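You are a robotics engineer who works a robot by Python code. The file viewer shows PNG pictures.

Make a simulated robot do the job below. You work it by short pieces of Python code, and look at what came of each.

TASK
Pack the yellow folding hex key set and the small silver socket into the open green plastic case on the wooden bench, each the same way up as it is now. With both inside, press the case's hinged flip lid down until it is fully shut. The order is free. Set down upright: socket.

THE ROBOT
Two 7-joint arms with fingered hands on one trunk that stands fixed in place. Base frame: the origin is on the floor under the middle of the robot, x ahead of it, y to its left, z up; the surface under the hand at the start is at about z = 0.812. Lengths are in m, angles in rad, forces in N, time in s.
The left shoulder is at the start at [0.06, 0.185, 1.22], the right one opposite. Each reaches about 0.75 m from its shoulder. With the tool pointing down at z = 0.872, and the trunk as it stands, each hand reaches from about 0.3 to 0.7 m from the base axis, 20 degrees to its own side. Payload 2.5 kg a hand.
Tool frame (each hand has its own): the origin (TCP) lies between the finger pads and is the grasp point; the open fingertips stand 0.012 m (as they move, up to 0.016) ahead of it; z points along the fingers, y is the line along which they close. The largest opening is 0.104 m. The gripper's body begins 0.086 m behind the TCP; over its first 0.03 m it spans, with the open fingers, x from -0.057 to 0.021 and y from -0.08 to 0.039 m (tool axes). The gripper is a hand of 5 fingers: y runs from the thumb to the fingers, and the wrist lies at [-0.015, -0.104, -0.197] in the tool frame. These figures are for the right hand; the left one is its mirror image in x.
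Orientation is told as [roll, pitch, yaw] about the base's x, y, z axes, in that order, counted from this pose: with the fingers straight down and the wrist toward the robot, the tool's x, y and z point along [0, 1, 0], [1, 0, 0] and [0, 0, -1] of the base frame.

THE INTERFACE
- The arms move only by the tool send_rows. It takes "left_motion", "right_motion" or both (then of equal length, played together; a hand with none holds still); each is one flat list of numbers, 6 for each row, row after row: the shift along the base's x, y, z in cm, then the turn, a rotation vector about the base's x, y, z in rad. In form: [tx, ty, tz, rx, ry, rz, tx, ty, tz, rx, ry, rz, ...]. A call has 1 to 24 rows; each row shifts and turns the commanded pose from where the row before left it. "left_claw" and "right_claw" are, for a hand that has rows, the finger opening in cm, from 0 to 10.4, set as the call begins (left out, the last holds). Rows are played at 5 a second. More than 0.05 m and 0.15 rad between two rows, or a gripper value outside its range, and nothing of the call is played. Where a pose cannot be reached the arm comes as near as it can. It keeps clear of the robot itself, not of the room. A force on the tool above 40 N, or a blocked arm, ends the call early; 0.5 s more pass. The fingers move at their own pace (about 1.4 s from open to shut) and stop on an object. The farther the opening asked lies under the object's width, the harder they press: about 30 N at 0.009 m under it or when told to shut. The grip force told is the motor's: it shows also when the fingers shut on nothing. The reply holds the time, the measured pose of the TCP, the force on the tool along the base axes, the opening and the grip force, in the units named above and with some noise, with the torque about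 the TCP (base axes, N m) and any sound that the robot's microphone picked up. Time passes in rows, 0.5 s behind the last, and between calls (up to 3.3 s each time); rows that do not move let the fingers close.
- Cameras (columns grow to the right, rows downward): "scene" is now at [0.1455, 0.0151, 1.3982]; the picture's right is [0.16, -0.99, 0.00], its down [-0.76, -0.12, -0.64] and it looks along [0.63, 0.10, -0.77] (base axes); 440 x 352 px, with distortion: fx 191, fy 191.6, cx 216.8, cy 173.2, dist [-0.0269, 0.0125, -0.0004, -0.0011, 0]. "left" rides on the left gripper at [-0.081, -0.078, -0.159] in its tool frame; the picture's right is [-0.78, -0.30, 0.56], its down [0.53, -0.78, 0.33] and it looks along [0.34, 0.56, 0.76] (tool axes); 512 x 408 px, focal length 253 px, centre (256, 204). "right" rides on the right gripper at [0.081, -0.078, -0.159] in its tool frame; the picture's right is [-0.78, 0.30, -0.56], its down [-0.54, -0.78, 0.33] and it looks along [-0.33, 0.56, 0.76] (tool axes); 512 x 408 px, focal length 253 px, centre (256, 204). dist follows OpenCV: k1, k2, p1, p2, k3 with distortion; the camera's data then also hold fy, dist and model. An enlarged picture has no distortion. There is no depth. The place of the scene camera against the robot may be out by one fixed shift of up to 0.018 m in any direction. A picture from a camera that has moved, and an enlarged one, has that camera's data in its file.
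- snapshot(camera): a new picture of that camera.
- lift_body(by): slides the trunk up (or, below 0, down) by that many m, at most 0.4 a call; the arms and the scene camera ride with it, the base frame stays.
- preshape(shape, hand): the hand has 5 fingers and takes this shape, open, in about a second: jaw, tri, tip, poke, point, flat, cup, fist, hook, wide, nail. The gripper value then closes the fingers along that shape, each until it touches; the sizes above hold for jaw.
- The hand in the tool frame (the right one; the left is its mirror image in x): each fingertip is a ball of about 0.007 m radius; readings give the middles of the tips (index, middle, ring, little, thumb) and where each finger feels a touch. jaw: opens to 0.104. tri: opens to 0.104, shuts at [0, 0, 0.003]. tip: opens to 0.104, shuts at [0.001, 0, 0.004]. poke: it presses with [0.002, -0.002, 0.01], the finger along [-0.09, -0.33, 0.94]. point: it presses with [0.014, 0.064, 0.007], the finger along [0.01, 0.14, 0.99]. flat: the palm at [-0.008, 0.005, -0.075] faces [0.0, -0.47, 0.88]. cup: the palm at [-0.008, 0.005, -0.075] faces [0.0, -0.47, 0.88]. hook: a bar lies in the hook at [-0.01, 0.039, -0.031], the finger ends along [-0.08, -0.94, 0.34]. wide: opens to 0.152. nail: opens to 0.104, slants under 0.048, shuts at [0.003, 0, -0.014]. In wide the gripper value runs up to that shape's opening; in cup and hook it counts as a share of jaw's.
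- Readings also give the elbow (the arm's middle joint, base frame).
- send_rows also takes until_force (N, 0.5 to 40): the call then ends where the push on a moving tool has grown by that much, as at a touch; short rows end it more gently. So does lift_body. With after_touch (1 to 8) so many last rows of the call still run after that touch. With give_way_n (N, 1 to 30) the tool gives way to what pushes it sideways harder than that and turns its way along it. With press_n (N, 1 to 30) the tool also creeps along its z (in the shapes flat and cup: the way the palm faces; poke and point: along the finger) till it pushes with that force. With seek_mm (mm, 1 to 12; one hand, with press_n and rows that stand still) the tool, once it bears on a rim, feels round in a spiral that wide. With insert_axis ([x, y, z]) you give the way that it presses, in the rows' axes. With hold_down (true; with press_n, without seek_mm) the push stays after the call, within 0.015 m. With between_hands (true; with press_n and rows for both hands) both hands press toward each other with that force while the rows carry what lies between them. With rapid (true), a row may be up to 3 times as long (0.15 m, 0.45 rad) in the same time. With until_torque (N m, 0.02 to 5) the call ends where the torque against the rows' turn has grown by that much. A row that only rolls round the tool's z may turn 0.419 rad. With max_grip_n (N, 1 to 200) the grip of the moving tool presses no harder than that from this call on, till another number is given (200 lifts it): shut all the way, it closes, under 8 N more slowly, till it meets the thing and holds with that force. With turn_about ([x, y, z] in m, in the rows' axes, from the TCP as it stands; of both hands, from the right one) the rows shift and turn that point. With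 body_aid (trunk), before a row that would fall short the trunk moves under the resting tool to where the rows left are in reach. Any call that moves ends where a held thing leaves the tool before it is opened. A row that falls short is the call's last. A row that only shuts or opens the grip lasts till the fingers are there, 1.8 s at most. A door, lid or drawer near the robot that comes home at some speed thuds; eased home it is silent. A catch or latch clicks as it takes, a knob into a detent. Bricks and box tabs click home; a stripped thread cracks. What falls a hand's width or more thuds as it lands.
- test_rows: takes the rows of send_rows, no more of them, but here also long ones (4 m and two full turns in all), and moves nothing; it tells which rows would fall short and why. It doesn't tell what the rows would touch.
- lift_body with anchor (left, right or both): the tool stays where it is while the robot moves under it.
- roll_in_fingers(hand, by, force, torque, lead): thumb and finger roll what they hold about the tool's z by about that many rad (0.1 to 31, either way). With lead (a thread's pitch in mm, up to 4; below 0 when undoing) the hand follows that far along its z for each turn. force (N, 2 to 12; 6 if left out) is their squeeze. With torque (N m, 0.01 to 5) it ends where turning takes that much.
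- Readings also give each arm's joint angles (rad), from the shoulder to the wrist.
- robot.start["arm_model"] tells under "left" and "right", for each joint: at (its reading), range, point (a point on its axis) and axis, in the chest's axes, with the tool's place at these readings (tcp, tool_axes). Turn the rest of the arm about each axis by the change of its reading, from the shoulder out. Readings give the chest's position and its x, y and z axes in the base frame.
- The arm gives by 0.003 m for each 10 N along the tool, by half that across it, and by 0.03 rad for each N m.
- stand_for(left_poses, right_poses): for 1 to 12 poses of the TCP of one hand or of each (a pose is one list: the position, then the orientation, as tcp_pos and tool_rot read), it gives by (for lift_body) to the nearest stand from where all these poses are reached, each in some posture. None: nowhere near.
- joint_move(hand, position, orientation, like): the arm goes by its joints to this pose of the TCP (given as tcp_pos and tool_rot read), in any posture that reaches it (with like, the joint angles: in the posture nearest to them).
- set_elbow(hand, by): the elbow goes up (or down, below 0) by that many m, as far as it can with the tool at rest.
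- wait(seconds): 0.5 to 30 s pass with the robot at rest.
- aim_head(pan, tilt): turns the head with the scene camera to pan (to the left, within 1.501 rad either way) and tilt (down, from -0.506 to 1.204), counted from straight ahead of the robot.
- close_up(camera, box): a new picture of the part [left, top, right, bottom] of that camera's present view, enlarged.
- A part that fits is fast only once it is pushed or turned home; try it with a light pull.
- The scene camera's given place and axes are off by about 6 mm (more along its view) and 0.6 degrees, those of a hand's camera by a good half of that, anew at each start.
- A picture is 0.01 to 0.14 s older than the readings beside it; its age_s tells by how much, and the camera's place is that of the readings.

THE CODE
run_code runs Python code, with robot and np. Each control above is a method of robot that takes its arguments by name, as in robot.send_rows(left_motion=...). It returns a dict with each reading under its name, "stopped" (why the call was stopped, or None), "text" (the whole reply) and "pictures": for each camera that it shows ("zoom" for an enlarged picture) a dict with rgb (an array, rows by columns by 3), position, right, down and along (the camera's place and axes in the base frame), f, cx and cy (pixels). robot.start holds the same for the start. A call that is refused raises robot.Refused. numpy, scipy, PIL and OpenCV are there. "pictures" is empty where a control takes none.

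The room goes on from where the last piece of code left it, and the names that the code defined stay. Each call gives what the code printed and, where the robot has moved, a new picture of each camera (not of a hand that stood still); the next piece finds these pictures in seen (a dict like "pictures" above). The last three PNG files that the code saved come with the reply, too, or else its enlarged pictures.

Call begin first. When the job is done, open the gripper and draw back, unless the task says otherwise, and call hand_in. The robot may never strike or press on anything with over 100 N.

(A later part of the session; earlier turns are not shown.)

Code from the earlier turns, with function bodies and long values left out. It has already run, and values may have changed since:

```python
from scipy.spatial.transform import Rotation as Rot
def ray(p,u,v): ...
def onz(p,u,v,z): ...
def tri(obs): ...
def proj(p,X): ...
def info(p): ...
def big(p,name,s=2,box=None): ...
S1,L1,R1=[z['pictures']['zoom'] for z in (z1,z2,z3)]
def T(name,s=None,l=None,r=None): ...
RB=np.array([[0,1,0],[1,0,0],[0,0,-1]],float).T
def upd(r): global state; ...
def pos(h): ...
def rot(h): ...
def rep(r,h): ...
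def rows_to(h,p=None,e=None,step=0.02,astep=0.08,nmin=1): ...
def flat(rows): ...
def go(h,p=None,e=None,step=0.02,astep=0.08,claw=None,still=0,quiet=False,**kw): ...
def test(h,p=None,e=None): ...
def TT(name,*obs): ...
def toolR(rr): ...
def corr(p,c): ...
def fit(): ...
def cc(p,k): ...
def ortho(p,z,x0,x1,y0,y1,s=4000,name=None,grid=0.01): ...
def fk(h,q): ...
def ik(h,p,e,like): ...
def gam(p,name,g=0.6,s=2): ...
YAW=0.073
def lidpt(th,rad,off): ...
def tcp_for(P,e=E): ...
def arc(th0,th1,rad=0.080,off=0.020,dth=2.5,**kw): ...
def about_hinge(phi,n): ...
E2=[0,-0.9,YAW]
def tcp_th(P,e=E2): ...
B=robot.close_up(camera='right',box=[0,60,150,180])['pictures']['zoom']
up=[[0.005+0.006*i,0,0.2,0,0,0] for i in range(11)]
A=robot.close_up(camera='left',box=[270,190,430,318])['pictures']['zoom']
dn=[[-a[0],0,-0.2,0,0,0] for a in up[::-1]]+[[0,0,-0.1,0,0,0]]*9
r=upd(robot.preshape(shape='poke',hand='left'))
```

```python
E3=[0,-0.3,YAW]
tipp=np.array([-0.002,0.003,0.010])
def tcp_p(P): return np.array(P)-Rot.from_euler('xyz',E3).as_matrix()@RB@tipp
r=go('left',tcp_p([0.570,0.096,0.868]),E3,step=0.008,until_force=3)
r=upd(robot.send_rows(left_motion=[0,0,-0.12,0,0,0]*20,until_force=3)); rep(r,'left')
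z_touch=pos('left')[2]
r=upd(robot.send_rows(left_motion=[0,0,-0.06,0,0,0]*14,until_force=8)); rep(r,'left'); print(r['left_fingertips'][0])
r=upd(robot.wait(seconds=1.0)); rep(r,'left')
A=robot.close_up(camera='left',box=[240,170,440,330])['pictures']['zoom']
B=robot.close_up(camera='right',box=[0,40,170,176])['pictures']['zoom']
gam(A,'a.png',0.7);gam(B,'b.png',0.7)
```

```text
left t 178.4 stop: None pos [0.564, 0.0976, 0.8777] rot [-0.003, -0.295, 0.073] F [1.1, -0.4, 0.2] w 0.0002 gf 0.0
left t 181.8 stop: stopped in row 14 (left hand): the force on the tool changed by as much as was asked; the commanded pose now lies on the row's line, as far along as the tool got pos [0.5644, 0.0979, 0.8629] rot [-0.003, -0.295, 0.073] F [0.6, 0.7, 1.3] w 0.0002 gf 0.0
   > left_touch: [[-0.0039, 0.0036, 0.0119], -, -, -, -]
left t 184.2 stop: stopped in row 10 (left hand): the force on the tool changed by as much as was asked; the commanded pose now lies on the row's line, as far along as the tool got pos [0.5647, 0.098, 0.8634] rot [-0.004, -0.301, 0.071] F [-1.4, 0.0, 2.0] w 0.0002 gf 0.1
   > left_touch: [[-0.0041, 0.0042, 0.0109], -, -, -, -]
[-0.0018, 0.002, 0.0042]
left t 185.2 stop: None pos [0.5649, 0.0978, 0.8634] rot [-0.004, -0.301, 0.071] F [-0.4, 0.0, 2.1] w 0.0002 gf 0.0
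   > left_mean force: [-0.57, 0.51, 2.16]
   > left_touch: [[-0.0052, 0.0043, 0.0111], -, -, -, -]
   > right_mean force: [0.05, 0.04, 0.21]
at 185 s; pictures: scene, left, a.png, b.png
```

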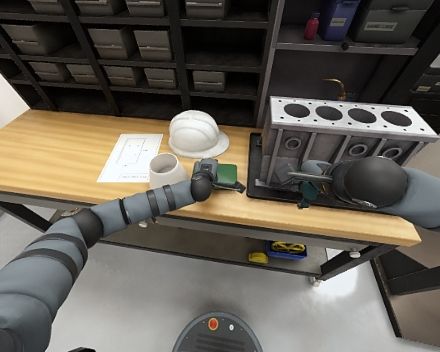

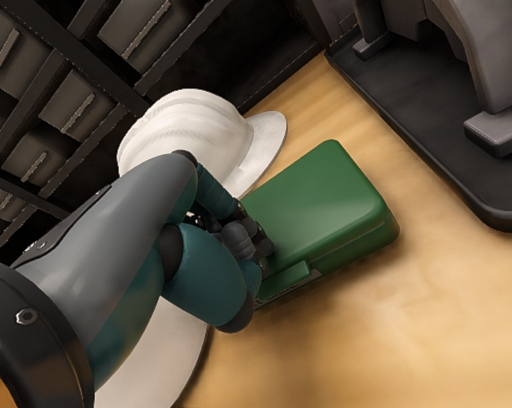

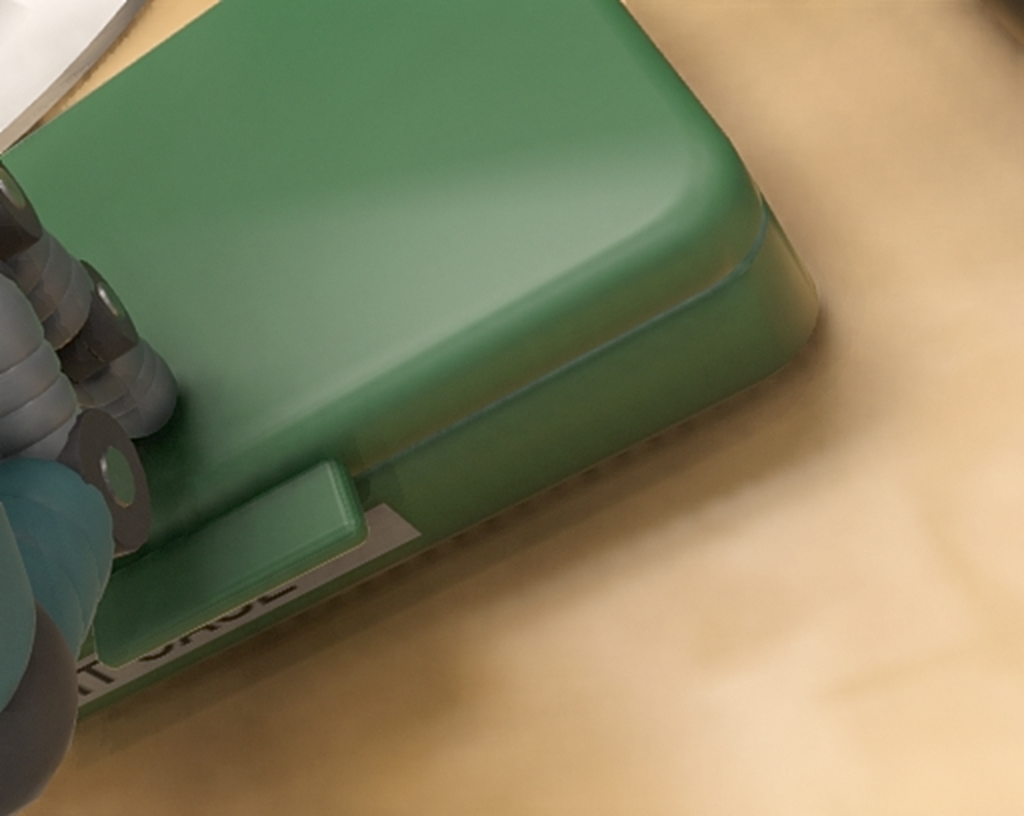

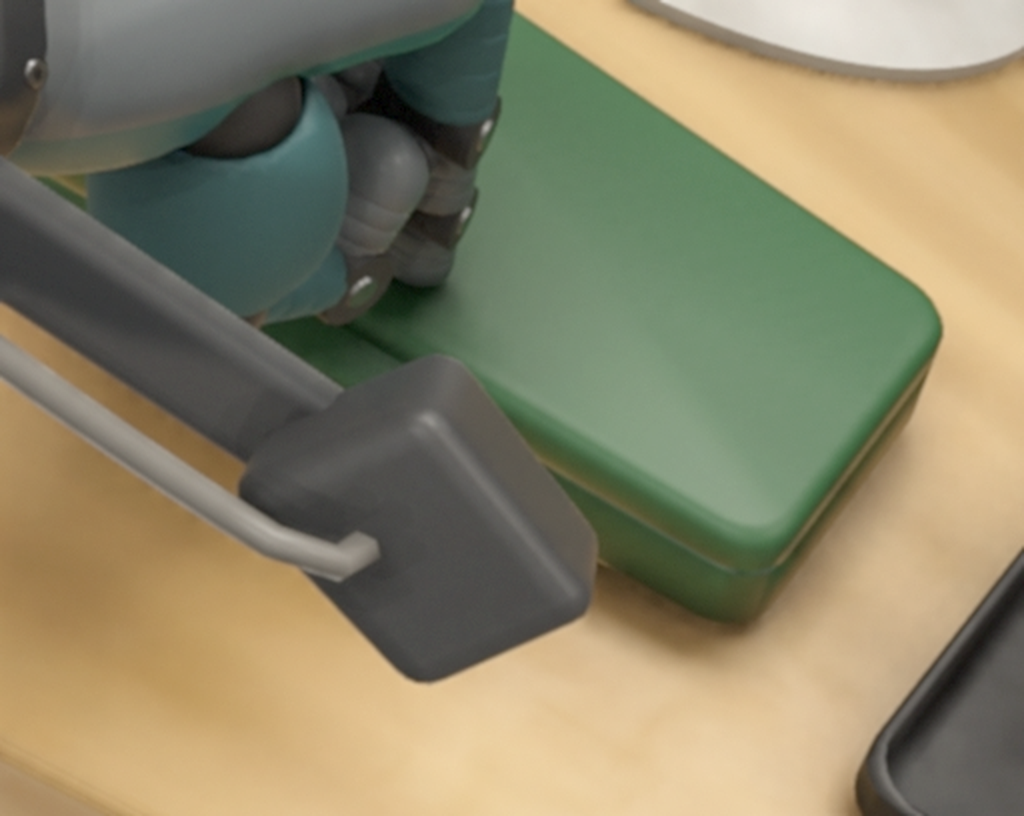

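```python
r=upd(robot.send_rows(left_motion=[0]*6*10,press_n=15)); rep(r,'left'); print(r['left_fingertips'][0]); print(r['text'].split('head pan')[-1])
A=robot.close_up(camera='left',box=[240,170,440,330])['pictures']['zoom']; gam(A,'a.png',0.7)
r=upd(robot.send_rows(left_motion=[0,0,0.3,0,0,0]*5+[0,0,1,0,0,0]*5)); rep(r,'left')
```

```text
left t 187.4 stop: None pos [0.5659, 0.0974, 0.8625] rot [-0.006, -0.311, 0.079] F [-1.1, -0.4, 14.7] w 0.0002 gf 0.1
   > left_mean force: [-1.06, 0.94, 13.73]
   > left_touch: [[-0.0051, 0.0043, 0.0117], -, -, -, -]
   > right_mean force: [-0.02, -0.1, -0.03]
[-0.002, -0.0006, 0.0034]
, tilt: [0.155, 0.874]
left t 189.8 stop: None pos [0.5634, 0.0994, 0.9204] rot [0.001, -0.298, 0.078] F [0.2, -0.2, 0.4] w 0.0002 gf 0.0
at 190 s; pictures: scene, left, a.png
```

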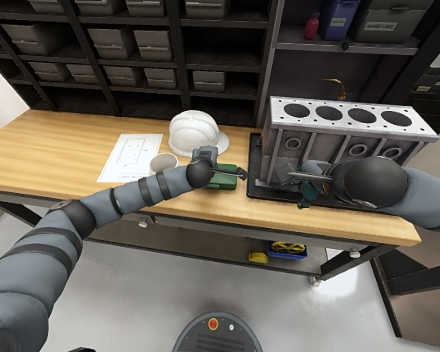

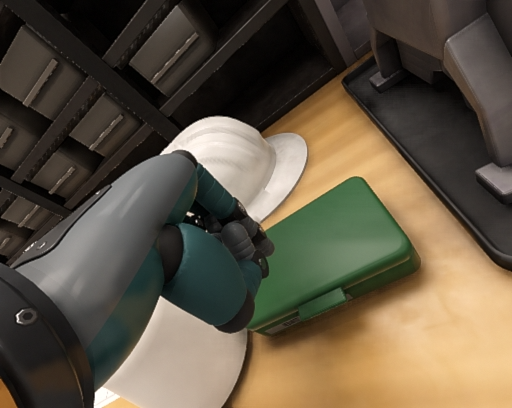

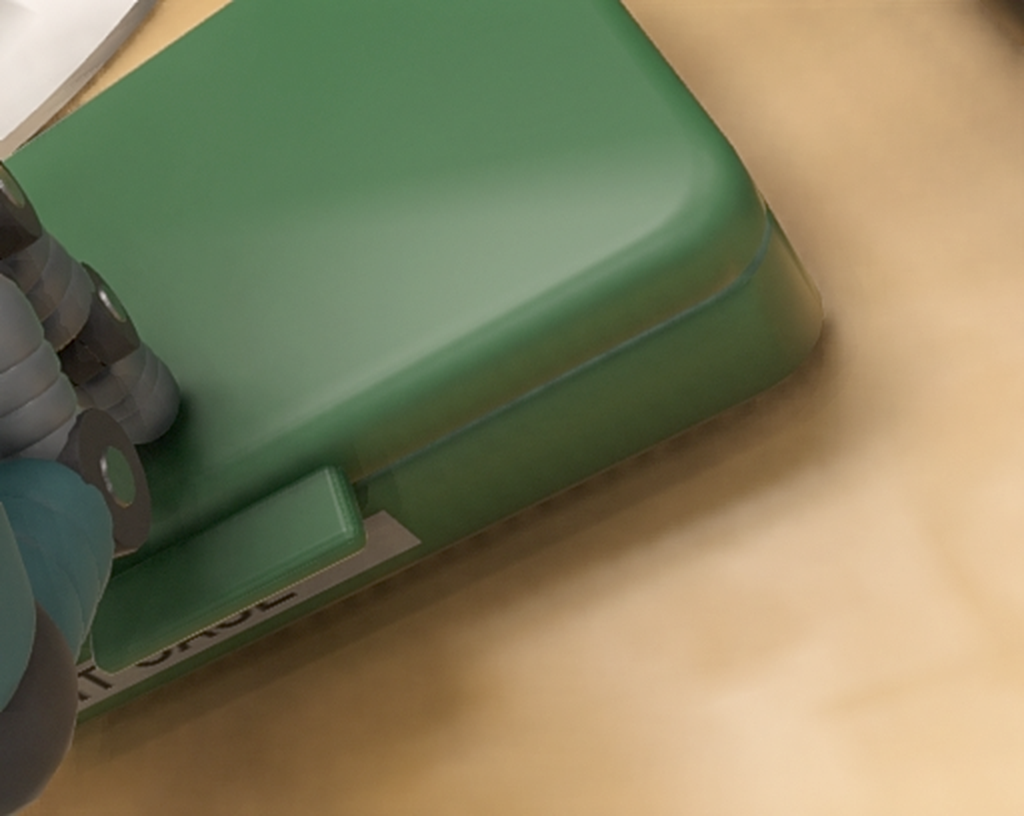

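```python
r=go('left',[0.46,0.11,0.94],[0,-0.7,YAW],step=0.015)
A=robot.close_up(camera='left',box=[240,190,430,342])['pictures']['zoom']; gam(A,'a.png',0.7)
r=go('left',[0.45,0.13,1.02],[0,-0.2,0])
r=go('left',[0.40,0.24,1.06],[0,0,0])
r=upd(robot.preshape(shape='jaw',hand='left'))
r=upd(robot.preshape(shape='jaw',hand='right'))
r=upd(robot.send_rows(left_motion=[0]*6*5,right_motion=[-0.4,-0.8,0.6,0,0,0]*5,left_claw=10.4,right_claw=10.4)); rep(r,'left'); rep(r,'right')
S9=robot.close_up(camera='scene',box=[150,105,290,225])['pictures']['zoom']
big(S9,'b.png')
big({'rgb':(np.asarray(S9['rgb'])*0.5+np.asarray(S1['rgb'])*0.5)},'c.png')
```

```text
left t 191.9 stop: None pos [0.461, 0.1094, 0.9373] rot [-0.004, -0.698, 0.072] F [0.2, 0.3, 0.7] w 0.0002 gf 0.1
left t 193.7 stop: None pos [0.4499, 0.1296, 1.0193] rot [0.008, -0.196, -0.005] F [0.2, -0.6, 0.2] w 0.0002 gf 0.1
left t 196.1 stop: None pos [0.4011, 0.2398, 1.0619] rot [-0.003, -0.008, 0.002] F [-1.2, 0.7, -0.4] w 0.0002 gf 0.0
left t 199.5 stop: None pos [0.4011, 0.2395, 1.0618] rot [-0.003, -0.008, 0.002] F [0.2, -0.6, -0.6] w 0.1031 gf 0.1
right t 199.5 stop: None pos [0.4002, -0.1805, 1.0505] rot [-0.001, 0.001, -0.004] F [-0.3, -0.6, 0.0] w 0.0961 gf 0.0
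at 200 s; pictures: scene, right, left, a.png, b.png, c.png
```

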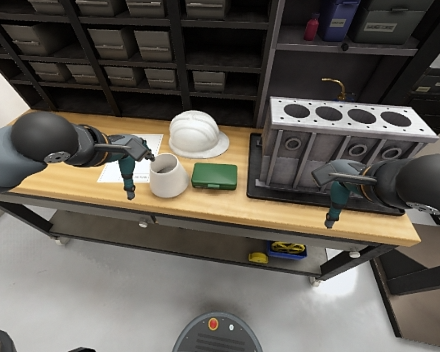

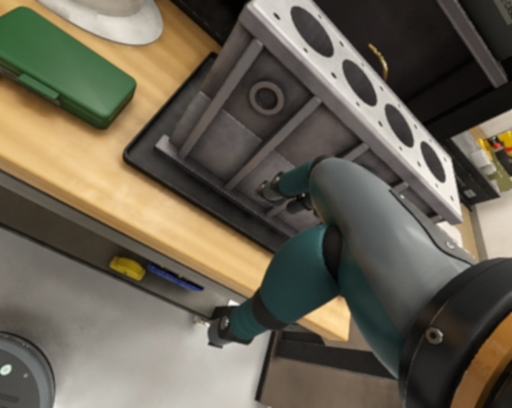

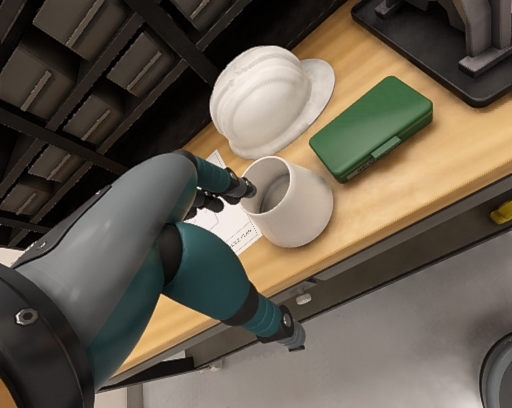

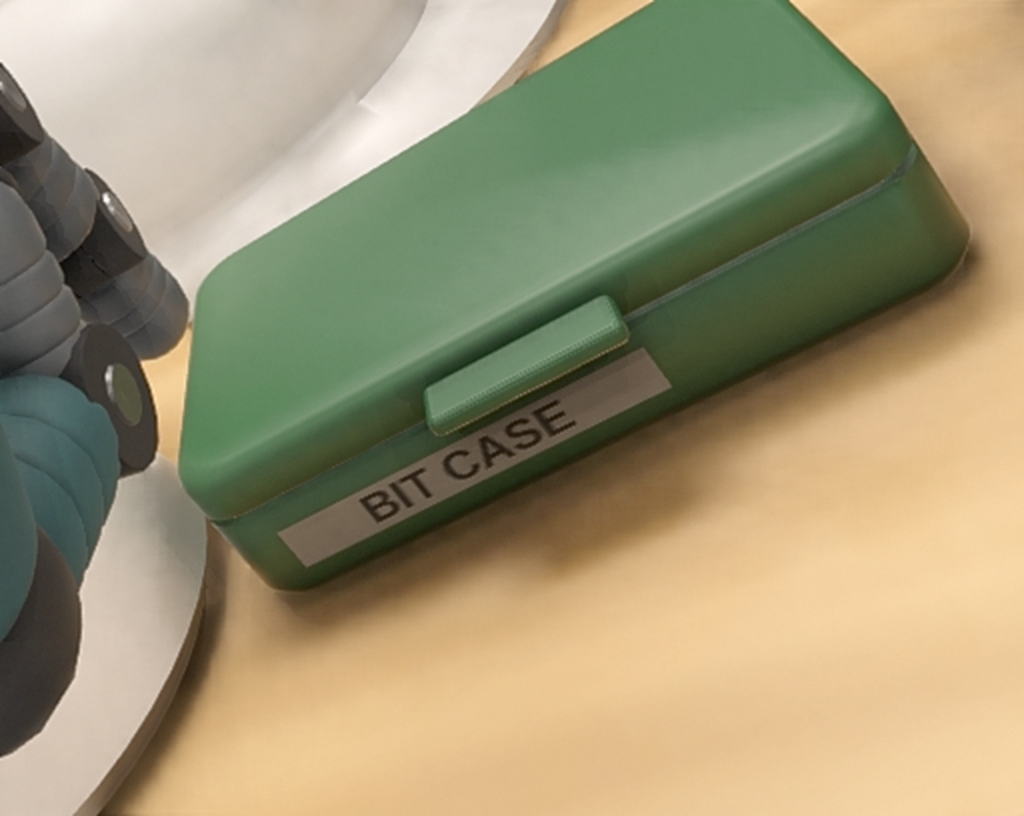

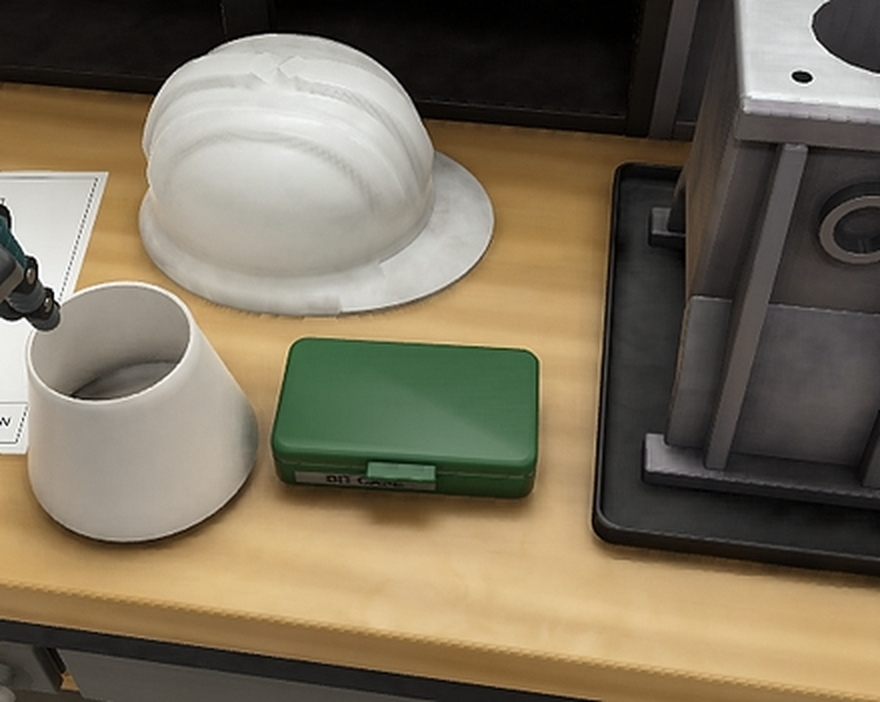

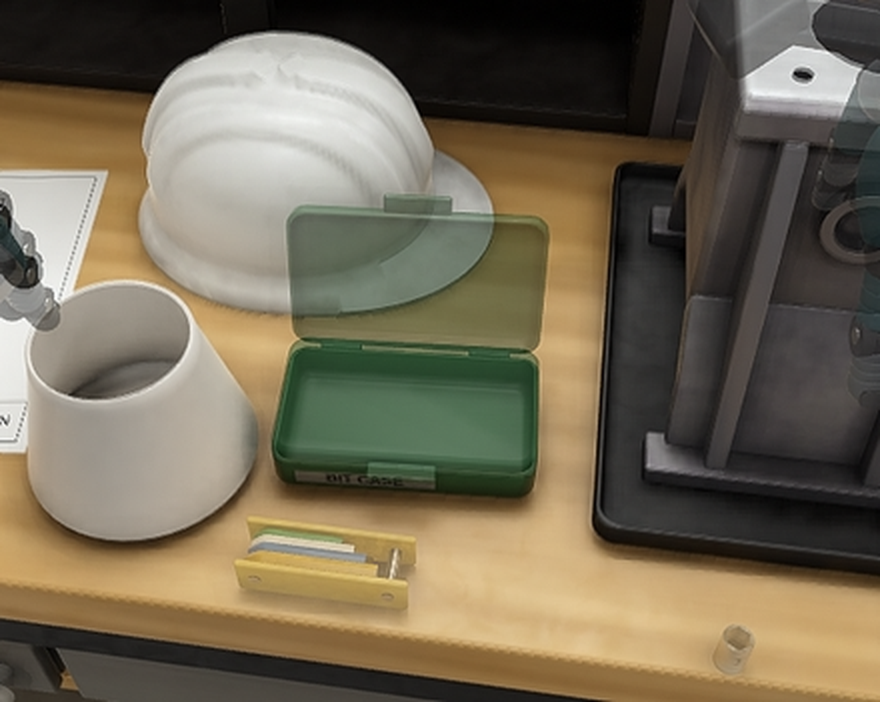

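Request:
hand_in()

```text
Handed in.
```

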